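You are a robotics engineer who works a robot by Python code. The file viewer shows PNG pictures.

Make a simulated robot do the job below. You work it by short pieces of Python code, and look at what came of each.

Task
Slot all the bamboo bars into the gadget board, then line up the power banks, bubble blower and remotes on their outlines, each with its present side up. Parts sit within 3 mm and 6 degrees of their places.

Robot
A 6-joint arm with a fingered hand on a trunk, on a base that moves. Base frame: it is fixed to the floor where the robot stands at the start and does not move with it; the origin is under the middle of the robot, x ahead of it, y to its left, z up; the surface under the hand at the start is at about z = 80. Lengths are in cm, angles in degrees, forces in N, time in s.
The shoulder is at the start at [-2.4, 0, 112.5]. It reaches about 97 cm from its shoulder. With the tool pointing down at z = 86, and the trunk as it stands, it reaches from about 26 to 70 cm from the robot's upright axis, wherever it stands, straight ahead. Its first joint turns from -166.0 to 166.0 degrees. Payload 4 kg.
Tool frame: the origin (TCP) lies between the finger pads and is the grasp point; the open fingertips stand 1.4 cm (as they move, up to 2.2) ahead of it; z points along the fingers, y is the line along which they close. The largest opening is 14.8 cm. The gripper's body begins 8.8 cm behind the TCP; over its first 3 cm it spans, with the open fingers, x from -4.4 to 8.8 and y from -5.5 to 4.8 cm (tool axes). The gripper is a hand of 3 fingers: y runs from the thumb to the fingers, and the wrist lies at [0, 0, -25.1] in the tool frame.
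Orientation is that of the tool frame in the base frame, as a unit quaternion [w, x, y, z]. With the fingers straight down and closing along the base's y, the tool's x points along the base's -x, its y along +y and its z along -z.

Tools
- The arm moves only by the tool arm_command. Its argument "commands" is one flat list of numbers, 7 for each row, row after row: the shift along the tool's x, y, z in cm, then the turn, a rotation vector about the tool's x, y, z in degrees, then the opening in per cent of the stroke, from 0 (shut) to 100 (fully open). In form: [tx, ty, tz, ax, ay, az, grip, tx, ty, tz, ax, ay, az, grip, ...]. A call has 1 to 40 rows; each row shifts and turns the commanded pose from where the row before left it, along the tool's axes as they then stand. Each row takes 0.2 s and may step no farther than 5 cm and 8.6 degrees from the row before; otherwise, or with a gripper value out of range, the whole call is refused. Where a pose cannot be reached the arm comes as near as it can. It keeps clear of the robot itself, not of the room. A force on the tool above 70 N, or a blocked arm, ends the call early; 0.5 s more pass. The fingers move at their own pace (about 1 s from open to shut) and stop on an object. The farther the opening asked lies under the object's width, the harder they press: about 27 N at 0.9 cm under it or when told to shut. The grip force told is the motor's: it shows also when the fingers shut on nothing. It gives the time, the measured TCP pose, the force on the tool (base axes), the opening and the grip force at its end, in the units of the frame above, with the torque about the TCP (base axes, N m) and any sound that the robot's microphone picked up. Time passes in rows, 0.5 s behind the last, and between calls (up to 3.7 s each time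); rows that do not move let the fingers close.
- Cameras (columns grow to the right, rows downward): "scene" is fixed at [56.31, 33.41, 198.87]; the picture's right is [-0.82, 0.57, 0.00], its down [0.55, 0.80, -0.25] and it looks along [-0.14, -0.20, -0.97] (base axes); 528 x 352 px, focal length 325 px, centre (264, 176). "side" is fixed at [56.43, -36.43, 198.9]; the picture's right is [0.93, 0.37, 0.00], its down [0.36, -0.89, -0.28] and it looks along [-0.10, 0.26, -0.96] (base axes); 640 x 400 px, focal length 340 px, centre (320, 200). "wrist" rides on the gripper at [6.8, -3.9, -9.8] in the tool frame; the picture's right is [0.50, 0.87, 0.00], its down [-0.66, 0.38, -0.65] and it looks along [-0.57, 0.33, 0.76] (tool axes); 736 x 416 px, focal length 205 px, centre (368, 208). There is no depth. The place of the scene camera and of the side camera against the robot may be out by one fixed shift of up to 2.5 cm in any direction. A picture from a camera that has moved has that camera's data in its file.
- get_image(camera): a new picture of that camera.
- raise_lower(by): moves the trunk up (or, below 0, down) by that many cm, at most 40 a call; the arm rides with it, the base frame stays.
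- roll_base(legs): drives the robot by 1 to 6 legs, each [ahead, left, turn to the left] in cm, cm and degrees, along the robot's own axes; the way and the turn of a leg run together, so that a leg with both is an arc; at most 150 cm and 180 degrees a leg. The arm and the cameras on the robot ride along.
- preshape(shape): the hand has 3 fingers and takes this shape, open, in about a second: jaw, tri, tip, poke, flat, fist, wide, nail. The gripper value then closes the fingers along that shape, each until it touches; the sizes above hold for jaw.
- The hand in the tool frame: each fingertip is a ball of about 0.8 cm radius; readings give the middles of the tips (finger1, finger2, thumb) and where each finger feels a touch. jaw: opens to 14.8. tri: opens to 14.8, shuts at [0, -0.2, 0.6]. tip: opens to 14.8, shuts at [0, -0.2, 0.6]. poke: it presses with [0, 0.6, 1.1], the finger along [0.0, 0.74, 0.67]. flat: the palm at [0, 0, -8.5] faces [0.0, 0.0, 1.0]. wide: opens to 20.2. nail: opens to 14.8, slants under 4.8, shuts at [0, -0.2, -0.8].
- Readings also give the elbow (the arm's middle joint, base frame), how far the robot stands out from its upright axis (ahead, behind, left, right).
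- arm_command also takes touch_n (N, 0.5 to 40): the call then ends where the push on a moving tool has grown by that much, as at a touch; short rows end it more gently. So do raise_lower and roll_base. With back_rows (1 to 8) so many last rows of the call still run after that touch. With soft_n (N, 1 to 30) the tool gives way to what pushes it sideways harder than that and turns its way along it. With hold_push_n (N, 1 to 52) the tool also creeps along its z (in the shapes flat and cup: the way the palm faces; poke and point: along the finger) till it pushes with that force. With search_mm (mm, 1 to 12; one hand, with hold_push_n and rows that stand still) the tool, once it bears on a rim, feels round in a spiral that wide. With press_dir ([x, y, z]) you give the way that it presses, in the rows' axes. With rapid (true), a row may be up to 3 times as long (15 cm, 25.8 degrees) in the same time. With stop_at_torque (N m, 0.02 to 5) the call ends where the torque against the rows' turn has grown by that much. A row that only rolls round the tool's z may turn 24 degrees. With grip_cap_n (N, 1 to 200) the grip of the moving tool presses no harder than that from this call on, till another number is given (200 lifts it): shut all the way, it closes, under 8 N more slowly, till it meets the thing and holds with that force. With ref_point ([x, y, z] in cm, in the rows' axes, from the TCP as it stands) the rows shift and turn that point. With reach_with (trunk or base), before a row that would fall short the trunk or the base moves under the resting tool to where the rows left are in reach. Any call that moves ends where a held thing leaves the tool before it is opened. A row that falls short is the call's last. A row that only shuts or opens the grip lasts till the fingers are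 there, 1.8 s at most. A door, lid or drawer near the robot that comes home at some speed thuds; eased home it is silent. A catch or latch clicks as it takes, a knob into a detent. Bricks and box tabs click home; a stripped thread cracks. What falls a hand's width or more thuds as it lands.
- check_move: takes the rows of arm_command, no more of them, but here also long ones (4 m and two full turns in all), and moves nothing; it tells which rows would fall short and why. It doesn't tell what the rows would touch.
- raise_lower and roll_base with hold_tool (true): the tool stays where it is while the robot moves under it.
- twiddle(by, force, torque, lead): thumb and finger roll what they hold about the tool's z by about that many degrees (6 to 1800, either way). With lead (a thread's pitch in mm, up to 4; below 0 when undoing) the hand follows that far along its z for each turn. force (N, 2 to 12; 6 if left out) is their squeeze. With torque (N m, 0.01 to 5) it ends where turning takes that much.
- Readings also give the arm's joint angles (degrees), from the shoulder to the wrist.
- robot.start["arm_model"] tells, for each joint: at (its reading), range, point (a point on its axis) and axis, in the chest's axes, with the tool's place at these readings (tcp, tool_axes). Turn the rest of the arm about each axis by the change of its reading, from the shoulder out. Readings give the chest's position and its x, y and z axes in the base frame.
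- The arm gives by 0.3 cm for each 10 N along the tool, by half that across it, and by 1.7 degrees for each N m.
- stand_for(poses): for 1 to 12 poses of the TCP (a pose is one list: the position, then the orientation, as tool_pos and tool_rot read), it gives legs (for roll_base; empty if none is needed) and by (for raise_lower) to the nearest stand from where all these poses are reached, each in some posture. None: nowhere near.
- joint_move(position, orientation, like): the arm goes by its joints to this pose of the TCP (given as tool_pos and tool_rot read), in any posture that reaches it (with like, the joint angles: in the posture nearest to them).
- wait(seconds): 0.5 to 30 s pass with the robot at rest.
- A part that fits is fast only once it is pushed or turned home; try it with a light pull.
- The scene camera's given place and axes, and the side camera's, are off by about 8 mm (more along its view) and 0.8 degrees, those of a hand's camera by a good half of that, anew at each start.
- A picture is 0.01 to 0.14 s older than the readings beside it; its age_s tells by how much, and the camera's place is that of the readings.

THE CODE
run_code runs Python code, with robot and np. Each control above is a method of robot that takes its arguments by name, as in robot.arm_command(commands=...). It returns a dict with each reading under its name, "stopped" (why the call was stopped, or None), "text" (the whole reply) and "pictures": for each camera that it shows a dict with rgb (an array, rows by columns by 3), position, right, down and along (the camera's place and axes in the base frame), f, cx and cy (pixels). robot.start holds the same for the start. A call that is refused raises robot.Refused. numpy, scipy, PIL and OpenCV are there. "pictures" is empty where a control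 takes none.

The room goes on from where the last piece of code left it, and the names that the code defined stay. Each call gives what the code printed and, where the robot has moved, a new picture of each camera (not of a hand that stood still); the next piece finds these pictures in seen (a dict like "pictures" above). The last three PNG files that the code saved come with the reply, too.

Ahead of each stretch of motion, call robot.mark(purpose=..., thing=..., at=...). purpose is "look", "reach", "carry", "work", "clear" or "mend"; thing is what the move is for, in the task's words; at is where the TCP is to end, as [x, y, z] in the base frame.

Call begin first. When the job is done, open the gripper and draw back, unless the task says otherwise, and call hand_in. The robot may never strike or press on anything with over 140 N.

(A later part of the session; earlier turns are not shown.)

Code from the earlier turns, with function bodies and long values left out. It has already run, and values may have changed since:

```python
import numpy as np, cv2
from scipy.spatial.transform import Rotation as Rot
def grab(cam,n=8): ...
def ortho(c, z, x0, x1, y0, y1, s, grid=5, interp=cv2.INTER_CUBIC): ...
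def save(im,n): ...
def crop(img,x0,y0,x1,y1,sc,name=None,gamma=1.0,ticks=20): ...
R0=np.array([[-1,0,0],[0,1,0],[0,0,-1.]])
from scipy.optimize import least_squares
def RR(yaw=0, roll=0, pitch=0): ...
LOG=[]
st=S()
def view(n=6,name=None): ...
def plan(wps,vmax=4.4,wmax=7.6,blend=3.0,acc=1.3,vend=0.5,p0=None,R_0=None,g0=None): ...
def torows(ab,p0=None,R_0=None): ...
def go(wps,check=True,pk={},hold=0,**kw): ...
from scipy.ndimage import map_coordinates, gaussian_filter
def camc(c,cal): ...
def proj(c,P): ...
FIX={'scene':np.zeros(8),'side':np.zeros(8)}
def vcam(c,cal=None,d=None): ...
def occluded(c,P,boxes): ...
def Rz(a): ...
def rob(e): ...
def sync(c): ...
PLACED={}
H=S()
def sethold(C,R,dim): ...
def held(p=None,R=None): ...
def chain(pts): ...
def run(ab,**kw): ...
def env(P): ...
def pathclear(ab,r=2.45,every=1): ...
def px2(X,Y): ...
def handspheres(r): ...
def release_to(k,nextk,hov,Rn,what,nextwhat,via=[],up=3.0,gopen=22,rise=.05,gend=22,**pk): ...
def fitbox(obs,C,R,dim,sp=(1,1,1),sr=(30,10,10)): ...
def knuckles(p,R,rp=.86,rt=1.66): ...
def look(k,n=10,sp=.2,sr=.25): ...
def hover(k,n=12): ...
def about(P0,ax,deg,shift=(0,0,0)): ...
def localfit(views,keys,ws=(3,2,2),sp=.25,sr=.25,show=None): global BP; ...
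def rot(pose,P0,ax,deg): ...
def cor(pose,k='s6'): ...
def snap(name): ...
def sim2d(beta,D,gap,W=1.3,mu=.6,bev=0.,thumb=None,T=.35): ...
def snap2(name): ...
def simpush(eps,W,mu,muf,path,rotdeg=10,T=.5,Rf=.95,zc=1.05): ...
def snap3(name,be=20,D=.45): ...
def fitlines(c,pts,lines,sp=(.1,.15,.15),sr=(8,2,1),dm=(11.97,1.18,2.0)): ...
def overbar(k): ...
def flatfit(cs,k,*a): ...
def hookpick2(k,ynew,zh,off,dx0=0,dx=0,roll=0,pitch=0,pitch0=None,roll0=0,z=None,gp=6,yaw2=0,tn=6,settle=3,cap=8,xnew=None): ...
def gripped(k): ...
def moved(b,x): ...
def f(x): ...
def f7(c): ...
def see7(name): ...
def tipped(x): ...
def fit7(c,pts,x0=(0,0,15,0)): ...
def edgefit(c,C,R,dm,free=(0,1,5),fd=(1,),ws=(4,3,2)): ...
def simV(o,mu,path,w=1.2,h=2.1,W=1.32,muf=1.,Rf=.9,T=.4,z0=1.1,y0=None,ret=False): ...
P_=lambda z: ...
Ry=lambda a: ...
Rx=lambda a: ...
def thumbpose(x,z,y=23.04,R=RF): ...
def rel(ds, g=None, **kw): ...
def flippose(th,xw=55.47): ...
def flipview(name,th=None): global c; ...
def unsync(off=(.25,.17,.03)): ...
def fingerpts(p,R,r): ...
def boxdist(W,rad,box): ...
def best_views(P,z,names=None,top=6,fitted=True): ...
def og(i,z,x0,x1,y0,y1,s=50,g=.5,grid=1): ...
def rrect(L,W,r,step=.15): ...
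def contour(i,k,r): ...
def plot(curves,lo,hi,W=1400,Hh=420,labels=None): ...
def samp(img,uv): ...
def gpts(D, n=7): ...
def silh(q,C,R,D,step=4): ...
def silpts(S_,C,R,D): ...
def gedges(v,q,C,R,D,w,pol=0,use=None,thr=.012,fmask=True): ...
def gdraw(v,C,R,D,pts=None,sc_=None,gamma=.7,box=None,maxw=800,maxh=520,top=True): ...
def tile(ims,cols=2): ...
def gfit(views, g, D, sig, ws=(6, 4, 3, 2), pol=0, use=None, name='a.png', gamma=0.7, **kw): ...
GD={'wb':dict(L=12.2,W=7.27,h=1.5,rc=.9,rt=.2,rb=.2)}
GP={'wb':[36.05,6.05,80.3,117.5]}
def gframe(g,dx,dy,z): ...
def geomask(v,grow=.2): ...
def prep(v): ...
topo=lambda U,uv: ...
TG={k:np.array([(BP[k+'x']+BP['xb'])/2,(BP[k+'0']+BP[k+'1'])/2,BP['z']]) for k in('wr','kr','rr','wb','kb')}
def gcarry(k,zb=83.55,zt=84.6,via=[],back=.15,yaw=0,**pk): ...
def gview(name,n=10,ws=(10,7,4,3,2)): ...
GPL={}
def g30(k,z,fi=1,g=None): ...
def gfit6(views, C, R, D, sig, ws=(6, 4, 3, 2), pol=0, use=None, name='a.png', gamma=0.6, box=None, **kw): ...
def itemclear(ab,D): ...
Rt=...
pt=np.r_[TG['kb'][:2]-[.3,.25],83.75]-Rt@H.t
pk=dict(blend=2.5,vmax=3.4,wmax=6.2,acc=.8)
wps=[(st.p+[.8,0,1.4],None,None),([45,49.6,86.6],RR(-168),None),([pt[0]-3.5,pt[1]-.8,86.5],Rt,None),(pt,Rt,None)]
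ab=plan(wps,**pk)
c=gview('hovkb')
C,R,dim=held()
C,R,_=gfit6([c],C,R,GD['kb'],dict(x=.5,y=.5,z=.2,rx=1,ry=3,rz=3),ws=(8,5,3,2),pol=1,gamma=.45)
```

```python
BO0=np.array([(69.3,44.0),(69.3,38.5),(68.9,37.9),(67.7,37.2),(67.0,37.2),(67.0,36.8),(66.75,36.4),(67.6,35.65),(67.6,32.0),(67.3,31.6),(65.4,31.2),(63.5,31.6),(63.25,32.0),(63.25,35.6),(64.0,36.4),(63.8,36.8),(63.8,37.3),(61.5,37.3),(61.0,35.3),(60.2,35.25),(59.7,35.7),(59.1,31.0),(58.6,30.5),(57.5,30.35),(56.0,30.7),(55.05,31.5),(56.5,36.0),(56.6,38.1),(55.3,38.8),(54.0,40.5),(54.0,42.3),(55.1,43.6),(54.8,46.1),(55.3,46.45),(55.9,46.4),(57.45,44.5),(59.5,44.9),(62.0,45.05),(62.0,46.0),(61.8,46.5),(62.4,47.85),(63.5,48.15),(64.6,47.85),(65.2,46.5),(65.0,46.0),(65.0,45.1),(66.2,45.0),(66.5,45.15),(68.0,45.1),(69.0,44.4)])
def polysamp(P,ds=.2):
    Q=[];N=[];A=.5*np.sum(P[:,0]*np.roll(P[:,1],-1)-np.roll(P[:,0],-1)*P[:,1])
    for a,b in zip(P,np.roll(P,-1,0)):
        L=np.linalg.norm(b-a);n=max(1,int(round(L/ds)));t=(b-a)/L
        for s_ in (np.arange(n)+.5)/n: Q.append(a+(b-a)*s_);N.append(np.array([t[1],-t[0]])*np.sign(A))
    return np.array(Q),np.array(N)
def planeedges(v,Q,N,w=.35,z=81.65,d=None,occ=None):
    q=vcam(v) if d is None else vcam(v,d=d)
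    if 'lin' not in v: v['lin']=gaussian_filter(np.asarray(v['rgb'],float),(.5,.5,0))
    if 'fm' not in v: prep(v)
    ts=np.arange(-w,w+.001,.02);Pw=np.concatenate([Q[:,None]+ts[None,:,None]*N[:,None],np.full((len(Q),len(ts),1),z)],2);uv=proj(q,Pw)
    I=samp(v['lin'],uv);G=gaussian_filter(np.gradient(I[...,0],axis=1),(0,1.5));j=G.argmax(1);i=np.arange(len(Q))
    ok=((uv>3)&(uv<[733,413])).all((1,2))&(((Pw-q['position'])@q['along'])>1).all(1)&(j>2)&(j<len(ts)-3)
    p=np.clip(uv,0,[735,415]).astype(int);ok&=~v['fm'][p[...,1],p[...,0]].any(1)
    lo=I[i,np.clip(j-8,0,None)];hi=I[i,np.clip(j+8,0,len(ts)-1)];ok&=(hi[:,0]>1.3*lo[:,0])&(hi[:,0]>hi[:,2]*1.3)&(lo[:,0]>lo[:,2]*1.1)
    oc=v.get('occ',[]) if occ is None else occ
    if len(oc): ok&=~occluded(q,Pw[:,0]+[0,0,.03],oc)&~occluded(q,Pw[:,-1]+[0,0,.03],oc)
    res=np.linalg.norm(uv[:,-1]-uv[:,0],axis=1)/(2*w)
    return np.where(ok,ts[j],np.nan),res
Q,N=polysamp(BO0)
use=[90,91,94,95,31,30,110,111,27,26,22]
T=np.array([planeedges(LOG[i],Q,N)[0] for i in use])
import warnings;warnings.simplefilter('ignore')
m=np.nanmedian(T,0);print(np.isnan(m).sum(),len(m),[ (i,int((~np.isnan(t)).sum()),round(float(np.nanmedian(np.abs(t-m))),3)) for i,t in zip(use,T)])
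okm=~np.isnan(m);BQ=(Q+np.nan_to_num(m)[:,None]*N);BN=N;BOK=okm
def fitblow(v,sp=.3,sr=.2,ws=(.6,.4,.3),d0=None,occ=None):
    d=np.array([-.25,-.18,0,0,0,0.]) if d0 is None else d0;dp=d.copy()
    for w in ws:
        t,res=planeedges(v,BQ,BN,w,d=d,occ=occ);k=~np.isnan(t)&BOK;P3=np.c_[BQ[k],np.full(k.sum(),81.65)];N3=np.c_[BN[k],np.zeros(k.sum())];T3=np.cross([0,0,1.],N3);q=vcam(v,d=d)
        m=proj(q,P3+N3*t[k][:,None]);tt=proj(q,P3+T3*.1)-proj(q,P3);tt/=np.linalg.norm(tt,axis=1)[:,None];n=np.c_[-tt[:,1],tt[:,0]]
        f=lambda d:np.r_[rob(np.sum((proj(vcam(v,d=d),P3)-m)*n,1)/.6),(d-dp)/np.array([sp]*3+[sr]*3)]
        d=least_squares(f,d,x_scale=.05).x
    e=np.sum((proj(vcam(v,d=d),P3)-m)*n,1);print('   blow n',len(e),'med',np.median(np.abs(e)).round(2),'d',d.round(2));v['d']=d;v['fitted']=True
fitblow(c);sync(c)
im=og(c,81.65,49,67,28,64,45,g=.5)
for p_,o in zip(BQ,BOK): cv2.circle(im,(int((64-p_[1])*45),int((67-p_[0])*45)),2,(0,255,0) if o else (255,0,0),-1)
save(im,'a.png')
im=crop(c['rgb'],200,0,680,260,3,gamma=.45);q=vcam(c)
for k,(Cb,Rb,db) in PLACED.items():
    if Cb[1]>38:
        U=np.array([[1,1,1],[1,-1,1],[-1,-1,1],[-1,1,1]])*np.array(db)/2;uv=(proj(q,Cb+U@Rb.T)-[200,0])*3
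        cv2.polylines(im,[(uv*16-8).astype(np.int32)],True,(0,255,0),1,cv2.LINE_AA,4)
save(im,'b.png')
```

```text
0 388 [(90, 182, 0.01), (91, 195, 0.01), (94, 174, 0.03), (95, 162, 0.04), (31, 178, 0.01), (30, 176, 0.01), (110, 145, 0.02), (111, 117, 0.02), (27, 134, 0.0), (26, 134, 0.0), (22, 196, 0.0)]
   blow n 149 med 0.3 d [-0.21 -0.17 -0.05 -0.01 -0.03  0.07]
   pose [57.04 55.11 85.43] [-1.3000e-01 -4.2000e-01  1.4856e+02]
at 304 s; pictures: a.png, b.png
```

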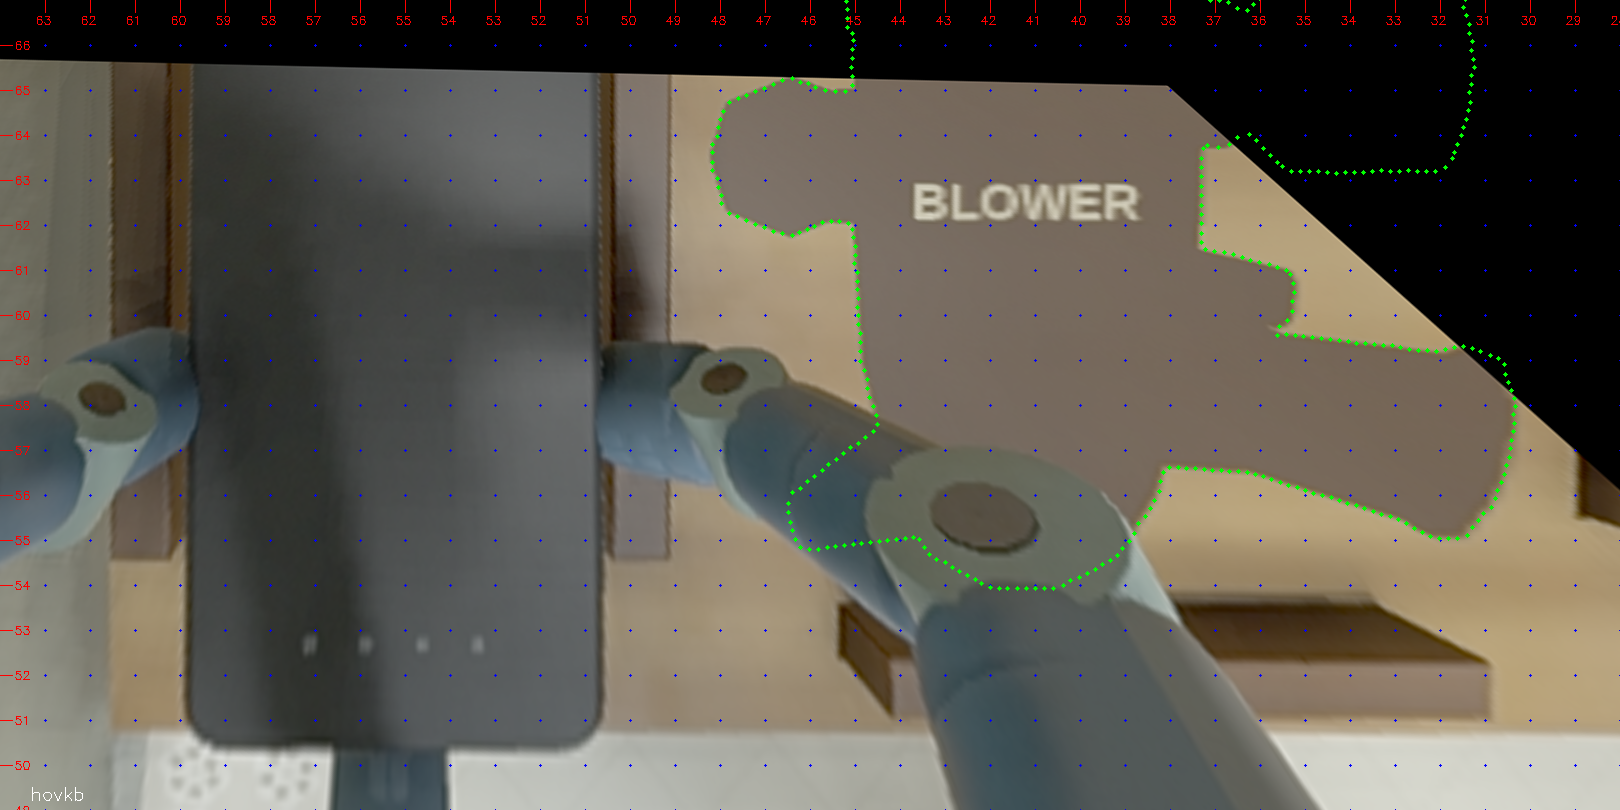

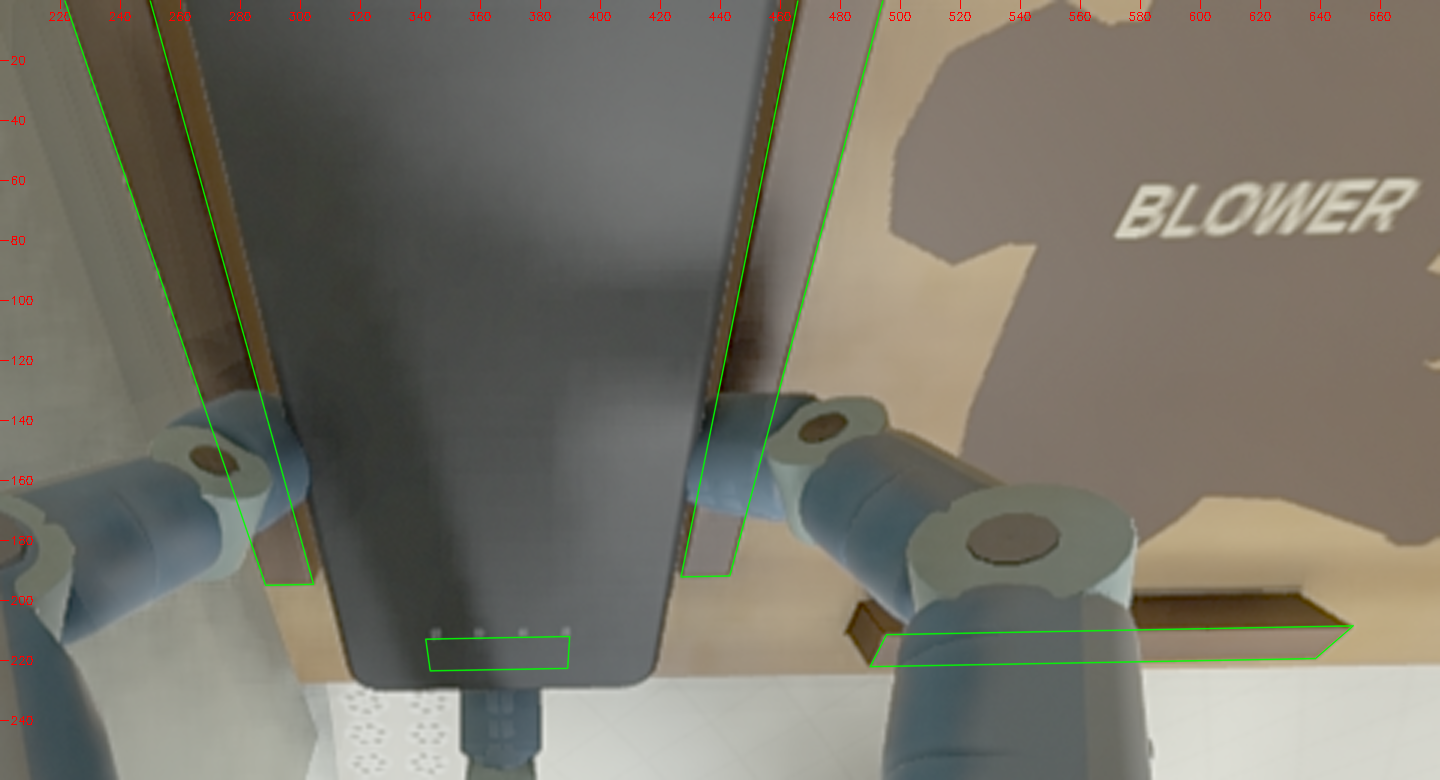

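```python
def chromaview(c,row=205):
    v=dict(c);lg=c['lg'];ch=(lg[...,0]-lg[...,2])*1.5;L=lg.mean(2);o=ch.copy();o[row:]=L[row:]-L[row-8:row,340:400].mean()+ch[row-8:row,340:400].mean()
    v['lg']=np.repeat(o[...,None],3,2);return v
C,R,dim=held()
C,R,_=gfit6([chromaview(c)],C,R,GD['kb'],dict(x=.5,y=.5,z=.15,rx=1,ry=2,rz=3),ws=(6,4,3,2),pol=1,gamma=.45,use=lambda U,uv:np.abs(uv[:,1]-205)>6)
print(C-TG['kb'],st.R.T@(C-st.p),H.t)
print('near end',C+R@[-7.6,0,0],'far end',C+R@[7.6,0,0]);print([ (st.p+st.R@t).round(2) for t in st.r['fingertips']])
print({k:(v[0].round(2),v[2]) for k,v in PLACED.items() if v[0][1]>49})
```

```text
n [107] med [0.36] {'x': 61.68, 'y': 55.15, 'z': 83.72, 'rx': -0.58, 'ry': -0.23, 'rz': -0.37} ypr [-0.06  1.64 -0.07]
[ 5.56132718e-05 -2.74756475e-01  2.07258390e+00] [ 3.94632059 -2.44601296  1.7220765 ] [ 3.85966871 -2.39393898  1.80604591]
near end [54.08657992 55.15903811 83.94166452] far end [69.28035784 55.14268413 83.50710151]
[array([59.23, 51.23, 84.95]), array([53.28, 55.29, 84.93]), array([59.47, 59.16, 84.89])]
{'s6': (array([61.48, 60.29, 81.94]), (np.float64(11.936434938231546), np.float64(1.1652270521955663), np.float64(2.022861282043765))), 's5': (array([61.47, 50.27, 81.94]), (np.float64(11.936434938231546), np.float64(1.1652270521955663), np.float64(2.022861282043765))), 't4': (array([53.07, 55.31, 81.94]), (np.float64(3.7512306749744133), np.float64(1.1652270521955663), np.float64(2.022861282043765)))}
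at 304 s; pictures: a.png
```

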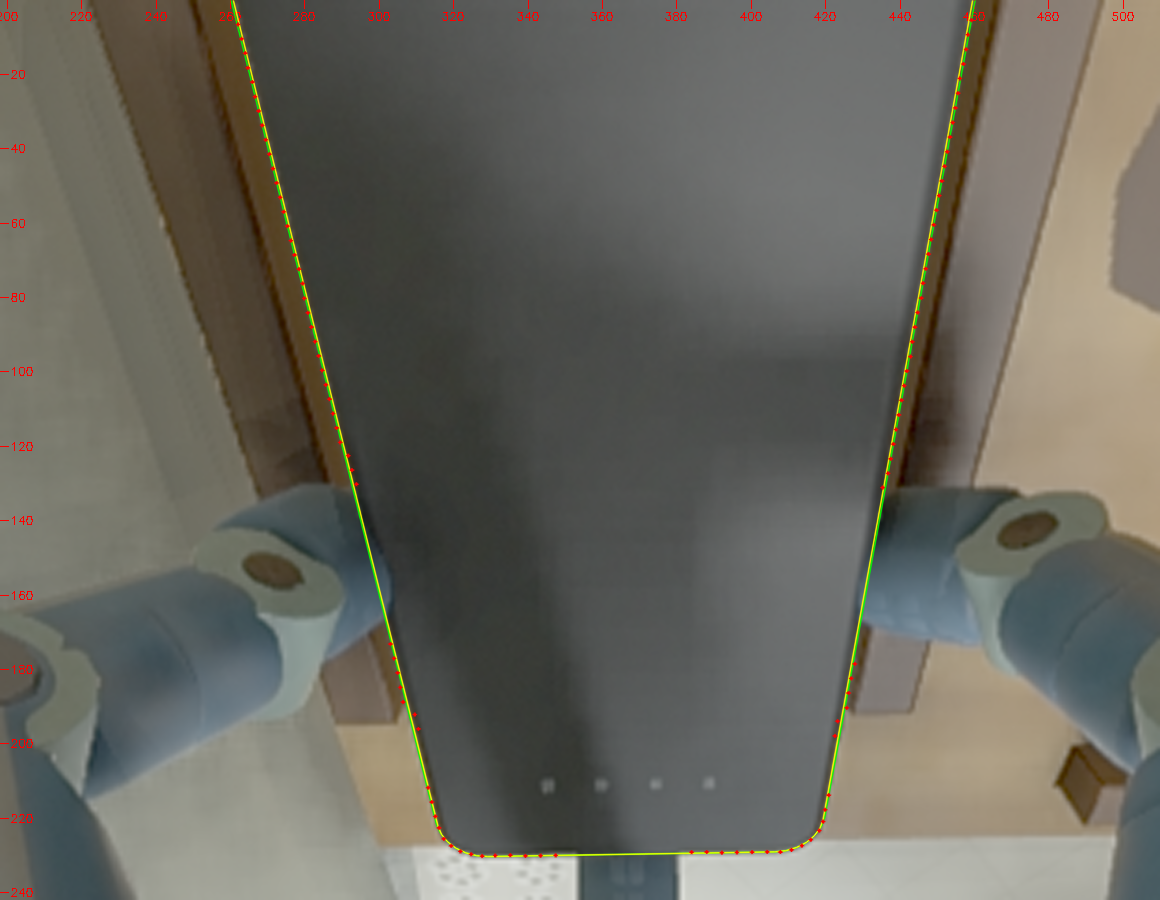

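```python
sethold(C,R,dim)
pt=st.p+np.r_[TG['kb'][:2]-C[:2]+[.05,0],0];pt[2]=84.66
robot.mark(purpose='carry',thing='black power bank',at=pt.round(1).tolist())
r=run(chain([(pt+[0,0,.35],None,None,2),(pt,None,None,2)]),touch_n=3.5)
c=view(10,'lowkb');prep(c);c['occ']=list(PLACED.values());fitblow(c);sync(c);C,R,dim=held()
C,R,_=gfit6([chromaview(c)],C,R,GD['kb'],dict(x=.5,y=.5,z=.1,rx=1,ry=1,rz=3),ws=(5,3,2),pol=1,gamma=.45,use=lambda U,uv:np.abs(uv[:,1]-205)>6)
print(C-TG['kb'],st.R.T@(C-st.p),H.t)
```

```text
t 304.6 stop None | p [57.4, 55.56, 84.85] rv [  0.2  -0.3 148.1] F [0.4, -0.1, -3.0] M [-0.01, 0.07, 0.01] gap 7.25 gf 15.2
    {'fingertips': [[3.9, 2.17, 0.47], [-3.3, 1.81, 0.49], [-0.03, -4.72, 0.57]], 'touch': [[3.63, 1.7, 0.49], [-2.64, 1.47, 0.6], [0.24, -4.26, 0.54]], 'joint angles': [-40.2, 67.7, 0.0, 38.8, -5.0, 67.6, 163.8], "joints allow a turn about the tool's z of": [0.0, -330.0], 'robot x, y, heading': [6.33, 9.77, 0.0], 'chest position': [0.62, 10.11, 112.92]}
    rows 4 err [0.31 0.17 0.19]
   blow n 130 med 0.31 d [-0.28 -0.14 -0.03 -0.04 -0.05 -0.  ]
   pose [57.09 55.46 84.75] [ 7.0000e-02 -3.3000e-01  1.4805e+02]
  n [106] med [0.31] {'x': 61.66, 'y': 55.4, 'z': 83.18, 'rx': 0.13, 'ry': -1.47, 'rz': -0.55} ypr [-1.12  0.33  0.06]
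[-0.02801807 -0.0212471   1.53221194] [ 3.90850739 -2.35854328  1.56926438] [ 3.94632059 -2.44601296  1.7220765 ]
at 305 s; pictures: scene, wrist, side, a.png
```

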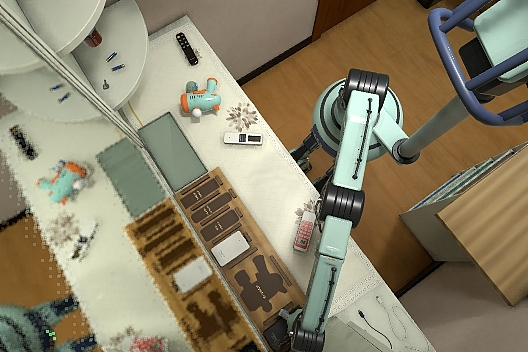

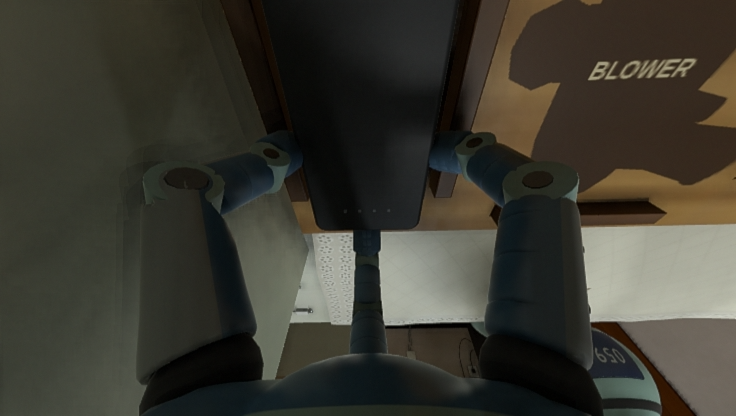

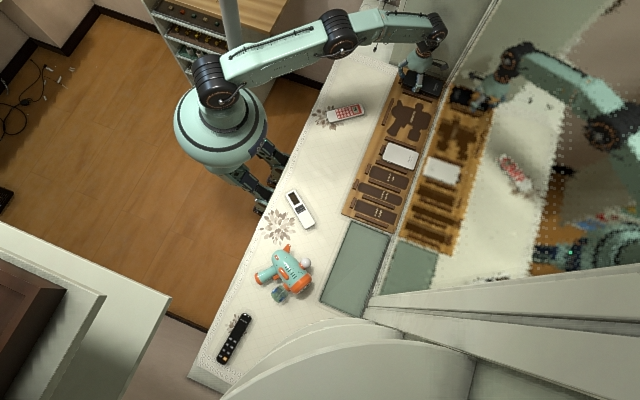

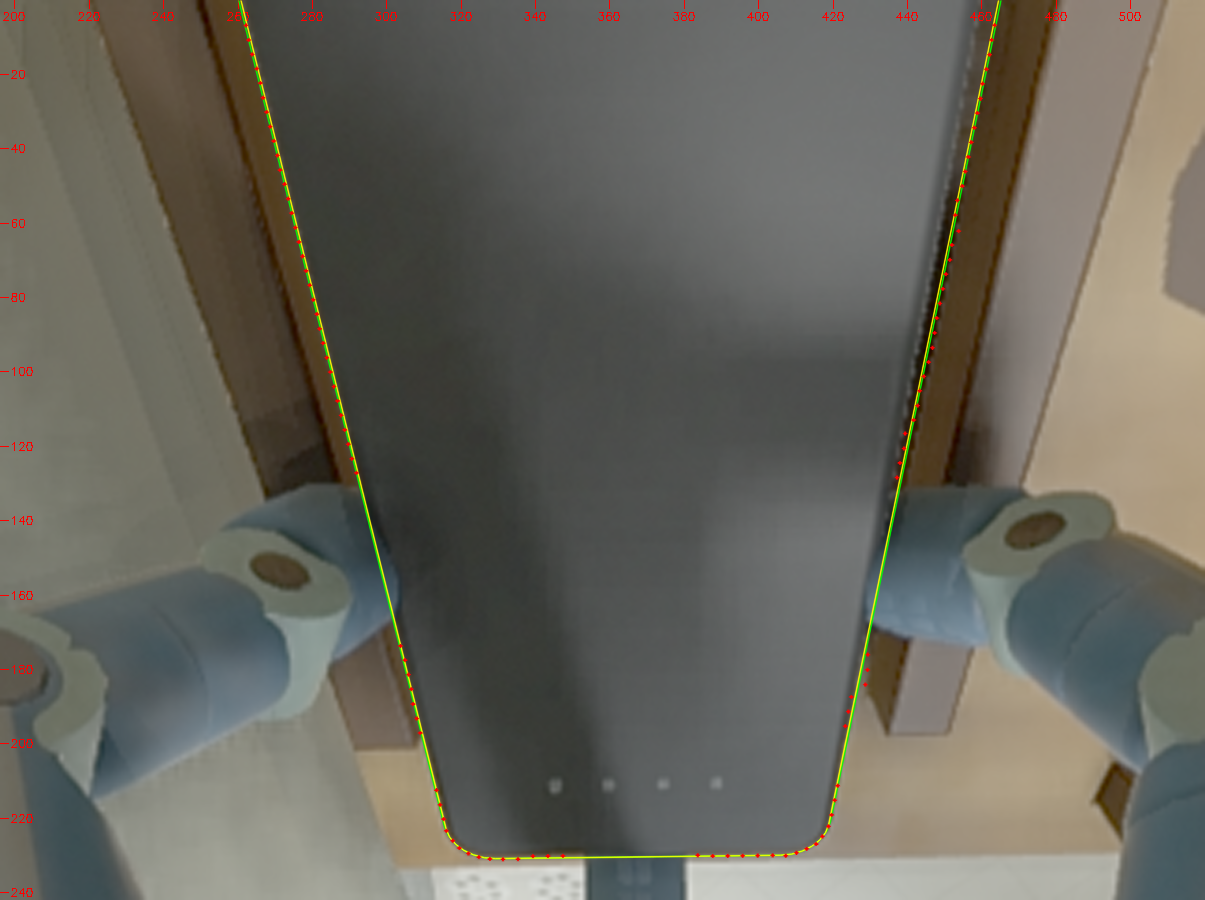

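```python
print(held()[0]-TG['kb'])
robot.mark(purpose='clear',thing='black power bank',at=(st.p+[0,-.2,.4]).round(1).tolist())
r=run(chain([(None,None,52,1),(None,None,60,1),(st.p+[0,-.2,.4],None,60,1)]))
print(r['text'][:420]); print([l for l in r['text'].split('\n') if 'sound' in l])
c=view(10,'relkb');prep(c);c['occ']=list(PLACED.values());fitblow(c);sync(c)
g,D=gfit([chromaview(c,190)],[*TG['kb'][:2],81.65,0],GD['kb'],dict(x=.4,y=.4,yaw=3),ws=(6,4,3,2),pol=1,name='a.png',gamma=.45);print(np.array(g[:2])-TG['kb'][:2])
save(og(c,82.95,50,67,47,63,55,g=.4),'b.png')
```

```text
[0.05039807 0.03362535 1.37965948]
t 306.3 stop None | p [57.39, 55.39, 85.24] rv [  0.   -0.5 148. ] F [-0.9, 0.0, -0.8] M [-0.04, 0.01, -0.02] gap 8.87 gf 0.1
    {'fingertips': [[4.7, 2.74, 0.59], [-4.52, 2.55, 0.45], [0.01, -5.21, 0.59]], 'joint angles': [-40.1, 66.9, 0.0, 39.9, -5.1, 67.1, 163.8], "joints allow a turn about the tool's z of": [0.0, -330.0], 'robot x, y, heading': [6.33, 9.77, 0.0], 'chest position': [0.61, 10.1, 112.92]}
    rows 3 err [0.3  0.13 0.09]
time_s: 306.3
tool_pos: [57.39, 55.39, 85.24]
tool_rot: [-0.003, 0.961, -0.276, 0.0]
contact_force: [-0.9, 0.0, -0.8]
moment: [-0.04, 0.01, -0.02]
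finger_gap: 8.87
finger_force: 0.1
shape: jaw
fingertips: [[4.7, 2.74, 0.59], [-4.52, 2.55, 0.45], [0.01, -5.21, 0.59]]
joint angles: [-40.1, 66.9, 0.0, 39.9, -5.1, 67.1, 163.8]
elbow: [32.39, 33.13, 120.2]
joints allow a turn about the tool's z of: [0.0, -330.0]
trunk tra
[]
   blow n 131 med 0.3 d [-0.22 -0.19 -0.12 -0.07 -0.09 -0.  ]
   pose [57.13 55.3  85.13] [ -0.18  -0.49 148.07]
  n [120] med [0.69] {'x': 61.76, 'y': 55.4, 'yaw': -1.16}
[ 0.08138832 -0.02137086]
at 306 s; pictures: scene, wrist, side, a.png, b.png
```

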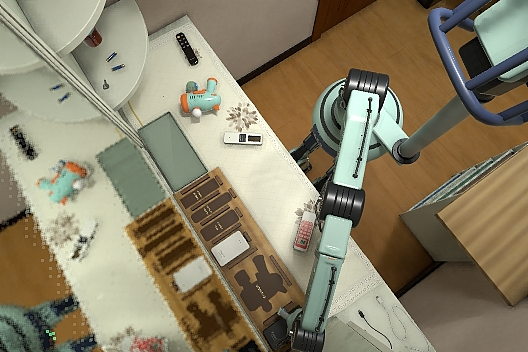

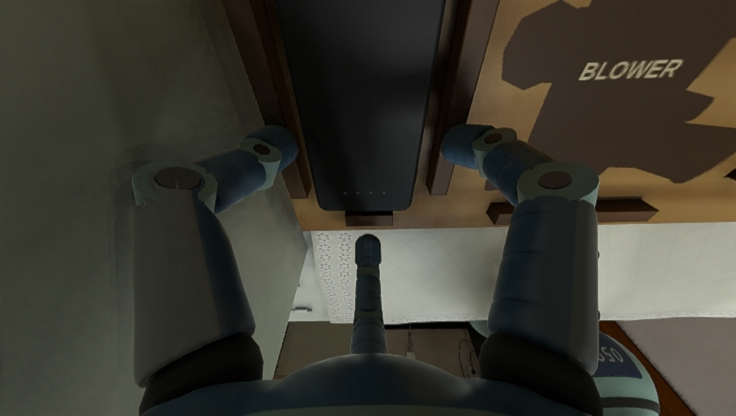

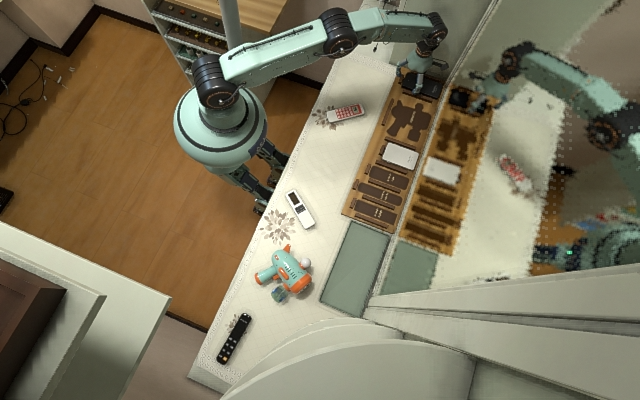

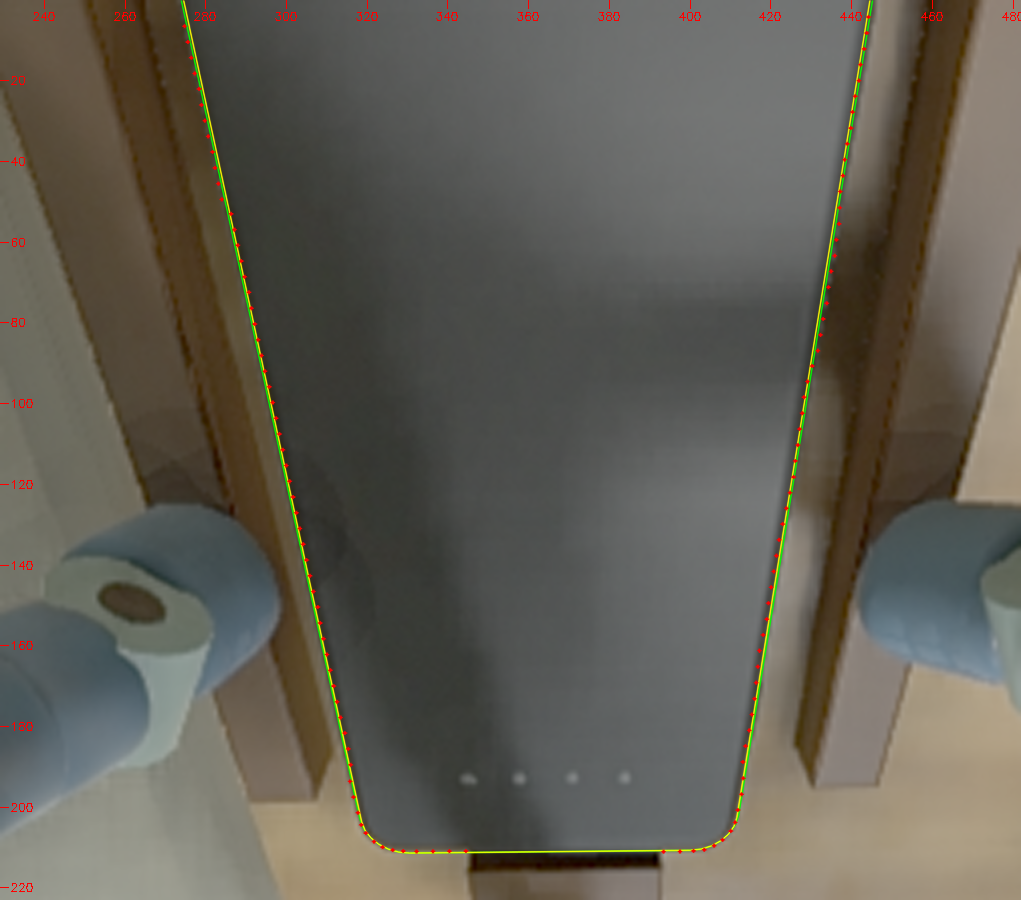

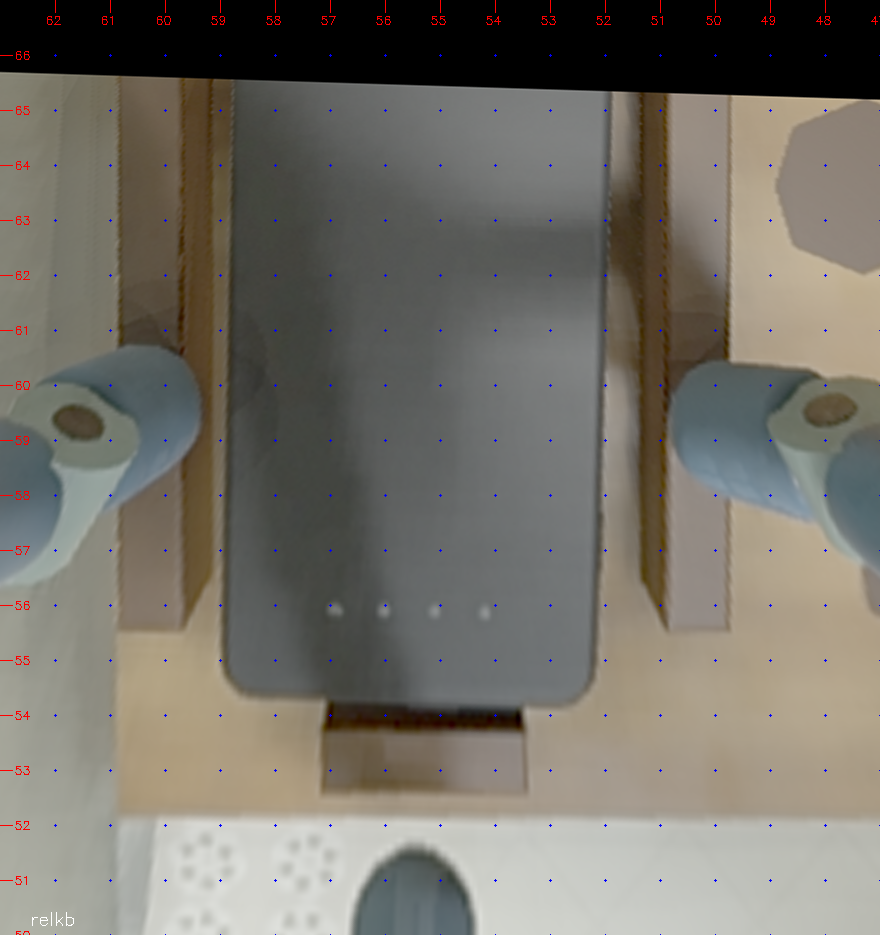

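```python
GP['kb']=[61.72,55.40,81.65,-1.16];GPL['kb']=(np.array([61.72,55.4,82.35]),np.eye(3),np.array([15.4,7.2,1.6]))
S={k:grab(k,16) for k in('scene','side')}
ims=[]
for k in S:
    q=dict(camc(S[k],FIX[k]));q['rgb']=255*(np.clip(S[k]['rgb'],0,255)/255)**.8
    ims.append(ortho(q,84.0,28,54,-45,-19,30,grid=2))
save(np.hstack(ims),'a.png')
bv=best_views([(33,-40),(50,-40),(50,-24),(33,-24)],84,top=12,fitted=False);print(bv)
def cropon(i,P,pad=15,W=530,Hh=400,gamma=.7):
    v=LOG[i];uv=proj(vcam(v),np.array(P,float));lo=np.maximum(uv.min(0)-pad,0).astype(int);hi=np.minimum(uv.max(0)+pad,[736,416]).astype(int)
    im=crop(v['rgb'],lo[0],lo[1],hi[0],hi[1],min(W/(hi[0]-lo[0]),Hh/(hi[1]-lo[1])),gamma=gamma);cv2.putText(im,'%d %s'%(i,v['name']),(30,im.shape[0]-10),0,.6,(255,0,255),1);return im
PB=[(x,y,z) for x in(33,50) for y in(-40,-24) for z in(80.3,87)]
save(tile([cropon(b[1],PB) for b in bv[:9]],3),'b.png')
```

```text
[(7018, 0, 'start', np.float64(0.21)), (4889, 45, 'int0', np.float64(0.01)), (4605, 102, 'overS4', np.float64(0.23)), (4091, 103, 'gripS4', np.float64(0.26)), (4085, 104, 'liftS4', np.float64(0.26)), (3251, 44, 'int0', np.float64(0.05)), (2637, 39, 't0rim2', np.float64(0.06)), (2637, 38, 'int0', np.float64(0.06)), (2562, 34, 'overt0', np.float64(0.09)), (2423, 35, 'int0', np.float64(0.08)), (2415, 122, 'hovwb2', np.float64(0.0)), (2407, 121, 'hovwb', np.float64(0.0))]
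at 306 s; pictures: a.png, b.png
```

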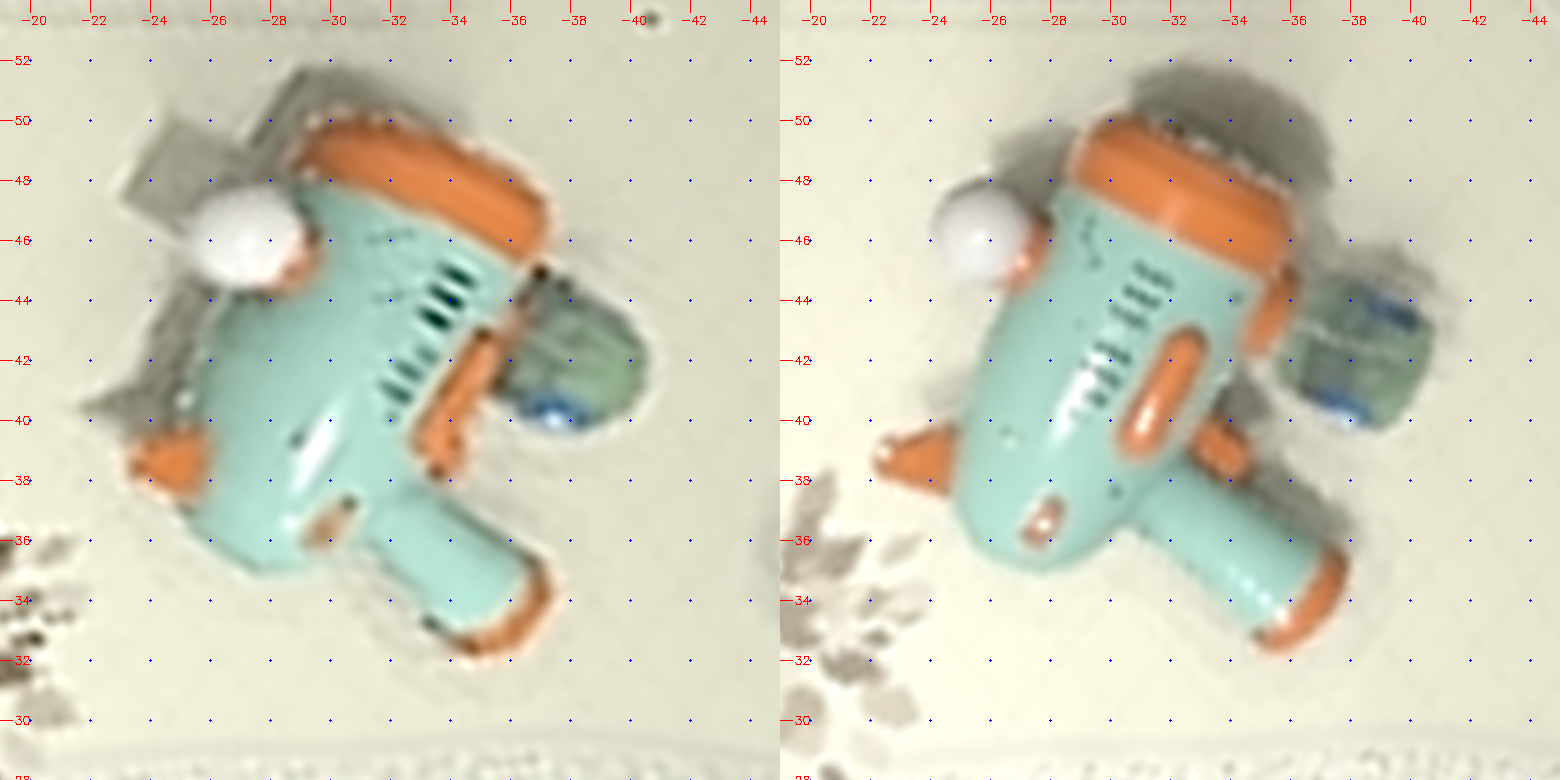

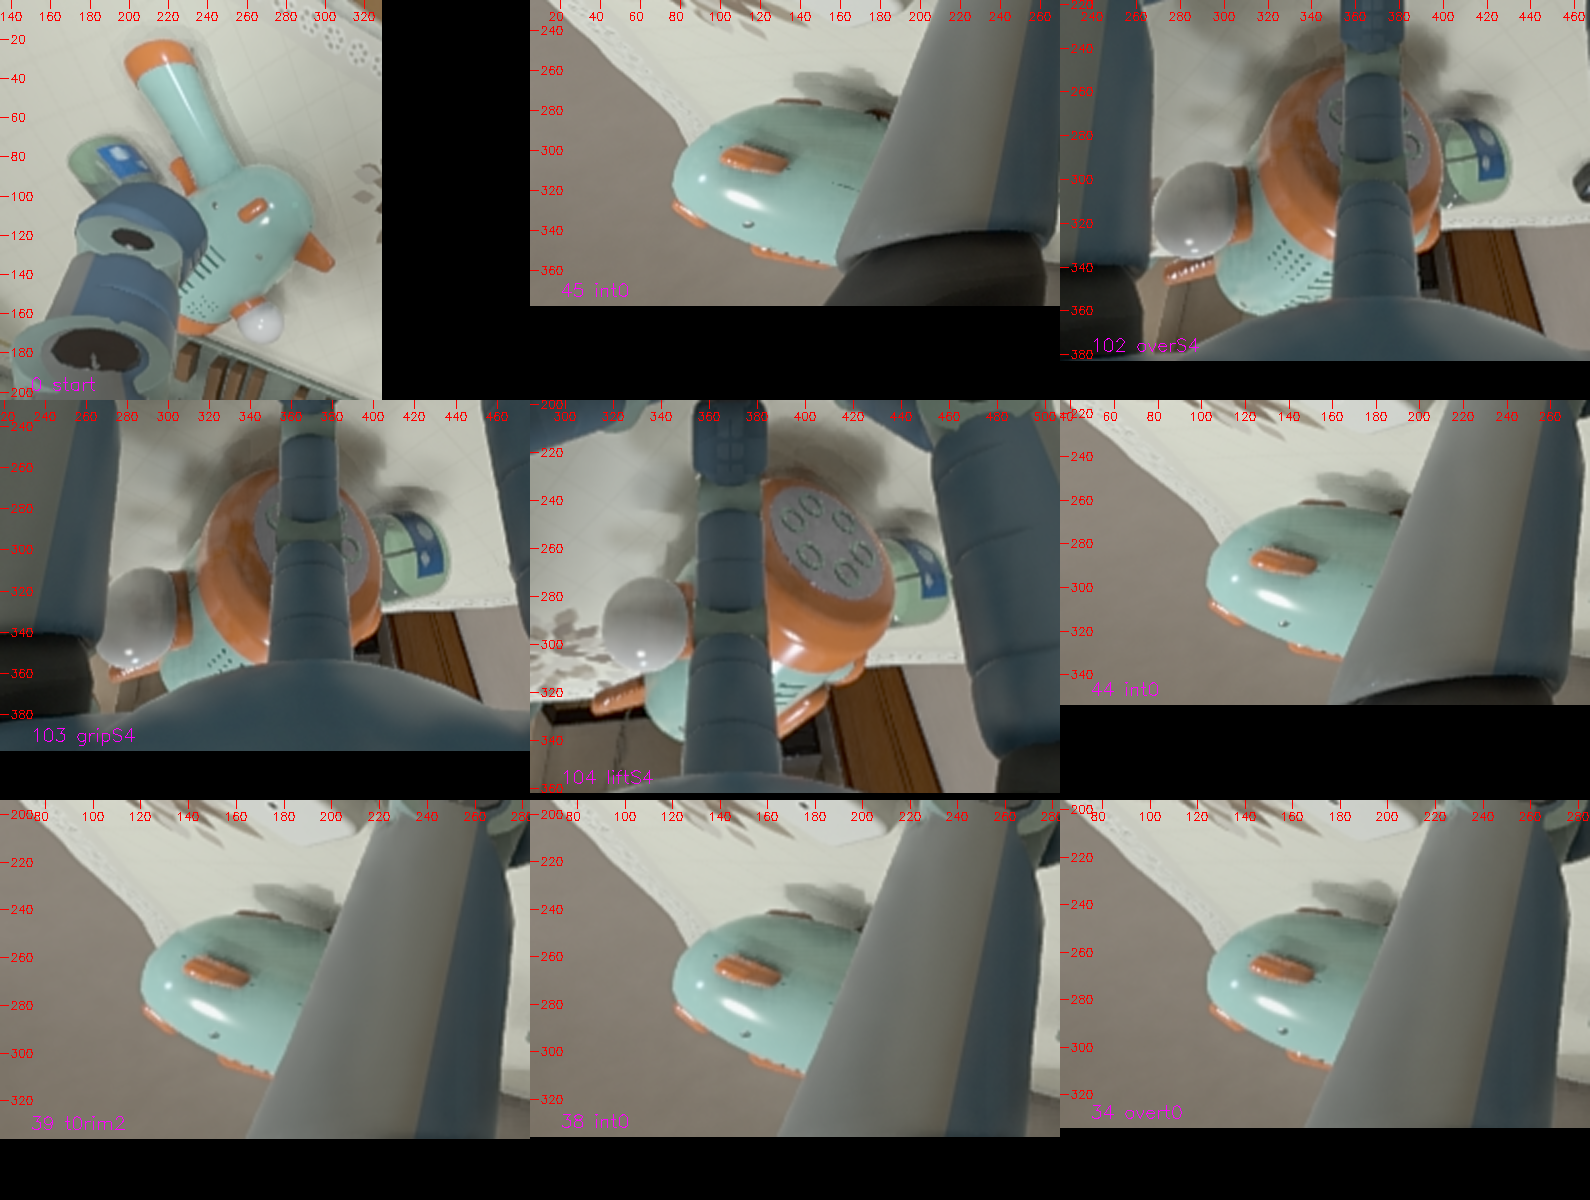

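```python
from scipy.ndimage import distance_transform_edt as edt, map_coordinates
sc=25;X0,Y0=45,22
M=np.zeros((35*sc,36*sc),np.uint8);cv2.fillPoly(M,[(((BQ-[X0,Y0])*sc)[:,::-1]*16).astype(np.int32)],1,8,4)
SD=gaussian_filter((edt(M==0)-edt(M>0))/sc,1.0);GX,GY=np.gradient(gaussian_filter(SD,3))
def sdf(P,A=SD): return map_coordinates(A,((P-[X0,Y0])*sc).reshape(-1,2).T,order=1,mode='nearest').reshape(P.shape[:-1])
rs=np.arange(10,1,-.05);out=[]
cx,cy=np.meshgrid(np.arange(56,66.1,.2),np.arange(34,45.1,.2),indexing='ij');CC=np.c_[cx.ravel(),cy.ravel()]
for a in np.arange(0,120,3.):
    E=np.array([[np.cos(t),np.sin(t)] for t in np.radians(a+np.array([0,120,240]))])
    P=CC[:,None,None]+rs[None,None,:,None]*E[None,:,None];d=sdf(P);j=(d<.85).argmax(2);r=rs[j];Pc=CC[:,None]+r[...,None]*E[None]
    n=np.stack([sdf(Pc,GX),sdf(Pc,GY)],-1);n/=np.linalg.norm(n,axis=-1,keepdims=True)+1e-9;ang=np.degrees(np.arccos(np.clip((n*E).sum(-1),-1,1)))
    tr=np.linalg.norm(Pc-[60.7,36.2],axis=-1).min(1)
    ok=(np.ptp(r,axis=1)<.5)&(r.max(1)<9)&(tr>2.8)&(Pc[...,0].max(1)<68.8)
    for i in np.where(ok)[0]: out.append((ang[i].max(),a,CC[i],r[i],ang[i],Pc[i]))
out.sort(key=lambda t:t[0]);sel=[]
for o in out:
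    if all(np.linalg.norm(o[2]-s_[2])+abs((o[1]-s_[1]+60)%120-60)/8>1.3 for s_ in sel): sel.append(o)
    if len(sel)==12: break
ims=[]
for o in sel:
    print(o[1],o[2].round(1),o[3].round(2),o[4].round(0),o[5].round(1).tolist())
    im=np.full((400,400,3),255,np.uint8);f=lambda p:(int((52-p[1])*16),int((73-p[0])*16))
    cv2.fillPoly(im,[np.array([f(p) for p in BQ])],(150,200,190))
    for p in o[5]: cv2.circle(im,f(p),14,(60,80,160),-1);cv2.line(im,f(p),f(o[2]),(0,0,0),1)
    cv2.putText(im,'%d r%.1f a%d'%(o[1],o[3].mean(),o[0]),(5,390),0,.6,(0,0,0),1);ims.append(im)
save(tile(ims,4),'a.png')
```

```text
105.0 [60.2 37. ] [8.8  8.35 8.55] [16. 22. 17.] [[57.9, 45.5], [54.3, 31.1], [68.5, 34.8]]
81.0 [62.  41.2] [7.9  8.1  7.65] [11. 29. 24.] [[63.2, 49.0], [54.4, 38.3], [67.9, 36.4]]
99.0 [60.8 37.2] [8.6 8.5 8.2] [ 4. 39. 21.] [[59.5, 45.7], [54.2, 31.9], [68.5, 34.3]]
75.0 [62.4 40.4] [8.65 8.25 8.6 ] [ 6. 35. 45.] [[64.6, 48.8], [54.4, 38.3], [68.5, 34.3]]
66.0 [63.8 38.4] [8.35 8.25 7.95] [24. 49. 50.] [[67.2, 46.0], [55.6, 37.5], [68.5, 32.0]]
72.0 [63.  39.6] [8.6 8.2 8.2] [50. 46. 48.] [[65.7, 47.8], [55.0, 37.9], [68.5, 33.5]]
93.0 [61.2 37.6] [8.2  7.75 8.15] [ 3. 53. 27.] [[60.8, 45.8], [54.7, 33.4], [68.5, 33.9]]
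60.0 [62.8 38.4] [8.8  8.55 8.95] [30. 54. 14.] [[67.2, 46.0], [54.3, 38.4], [67.3, 30.6]]
93.0 [61.8 40.2] [7.75 7.4  7.65] [65. 49. 39.] [[61.4, 47.9], [55.6, 36.2], [68.6, 36.7]]
108.0 [60. 38.] [8.5  8.65 8.2 ] [70. 46. 33.] [[57.4, 46.1], [54.2, 31.6], [68.0, 36.3]]
at 306 s; pictures: a.png
```

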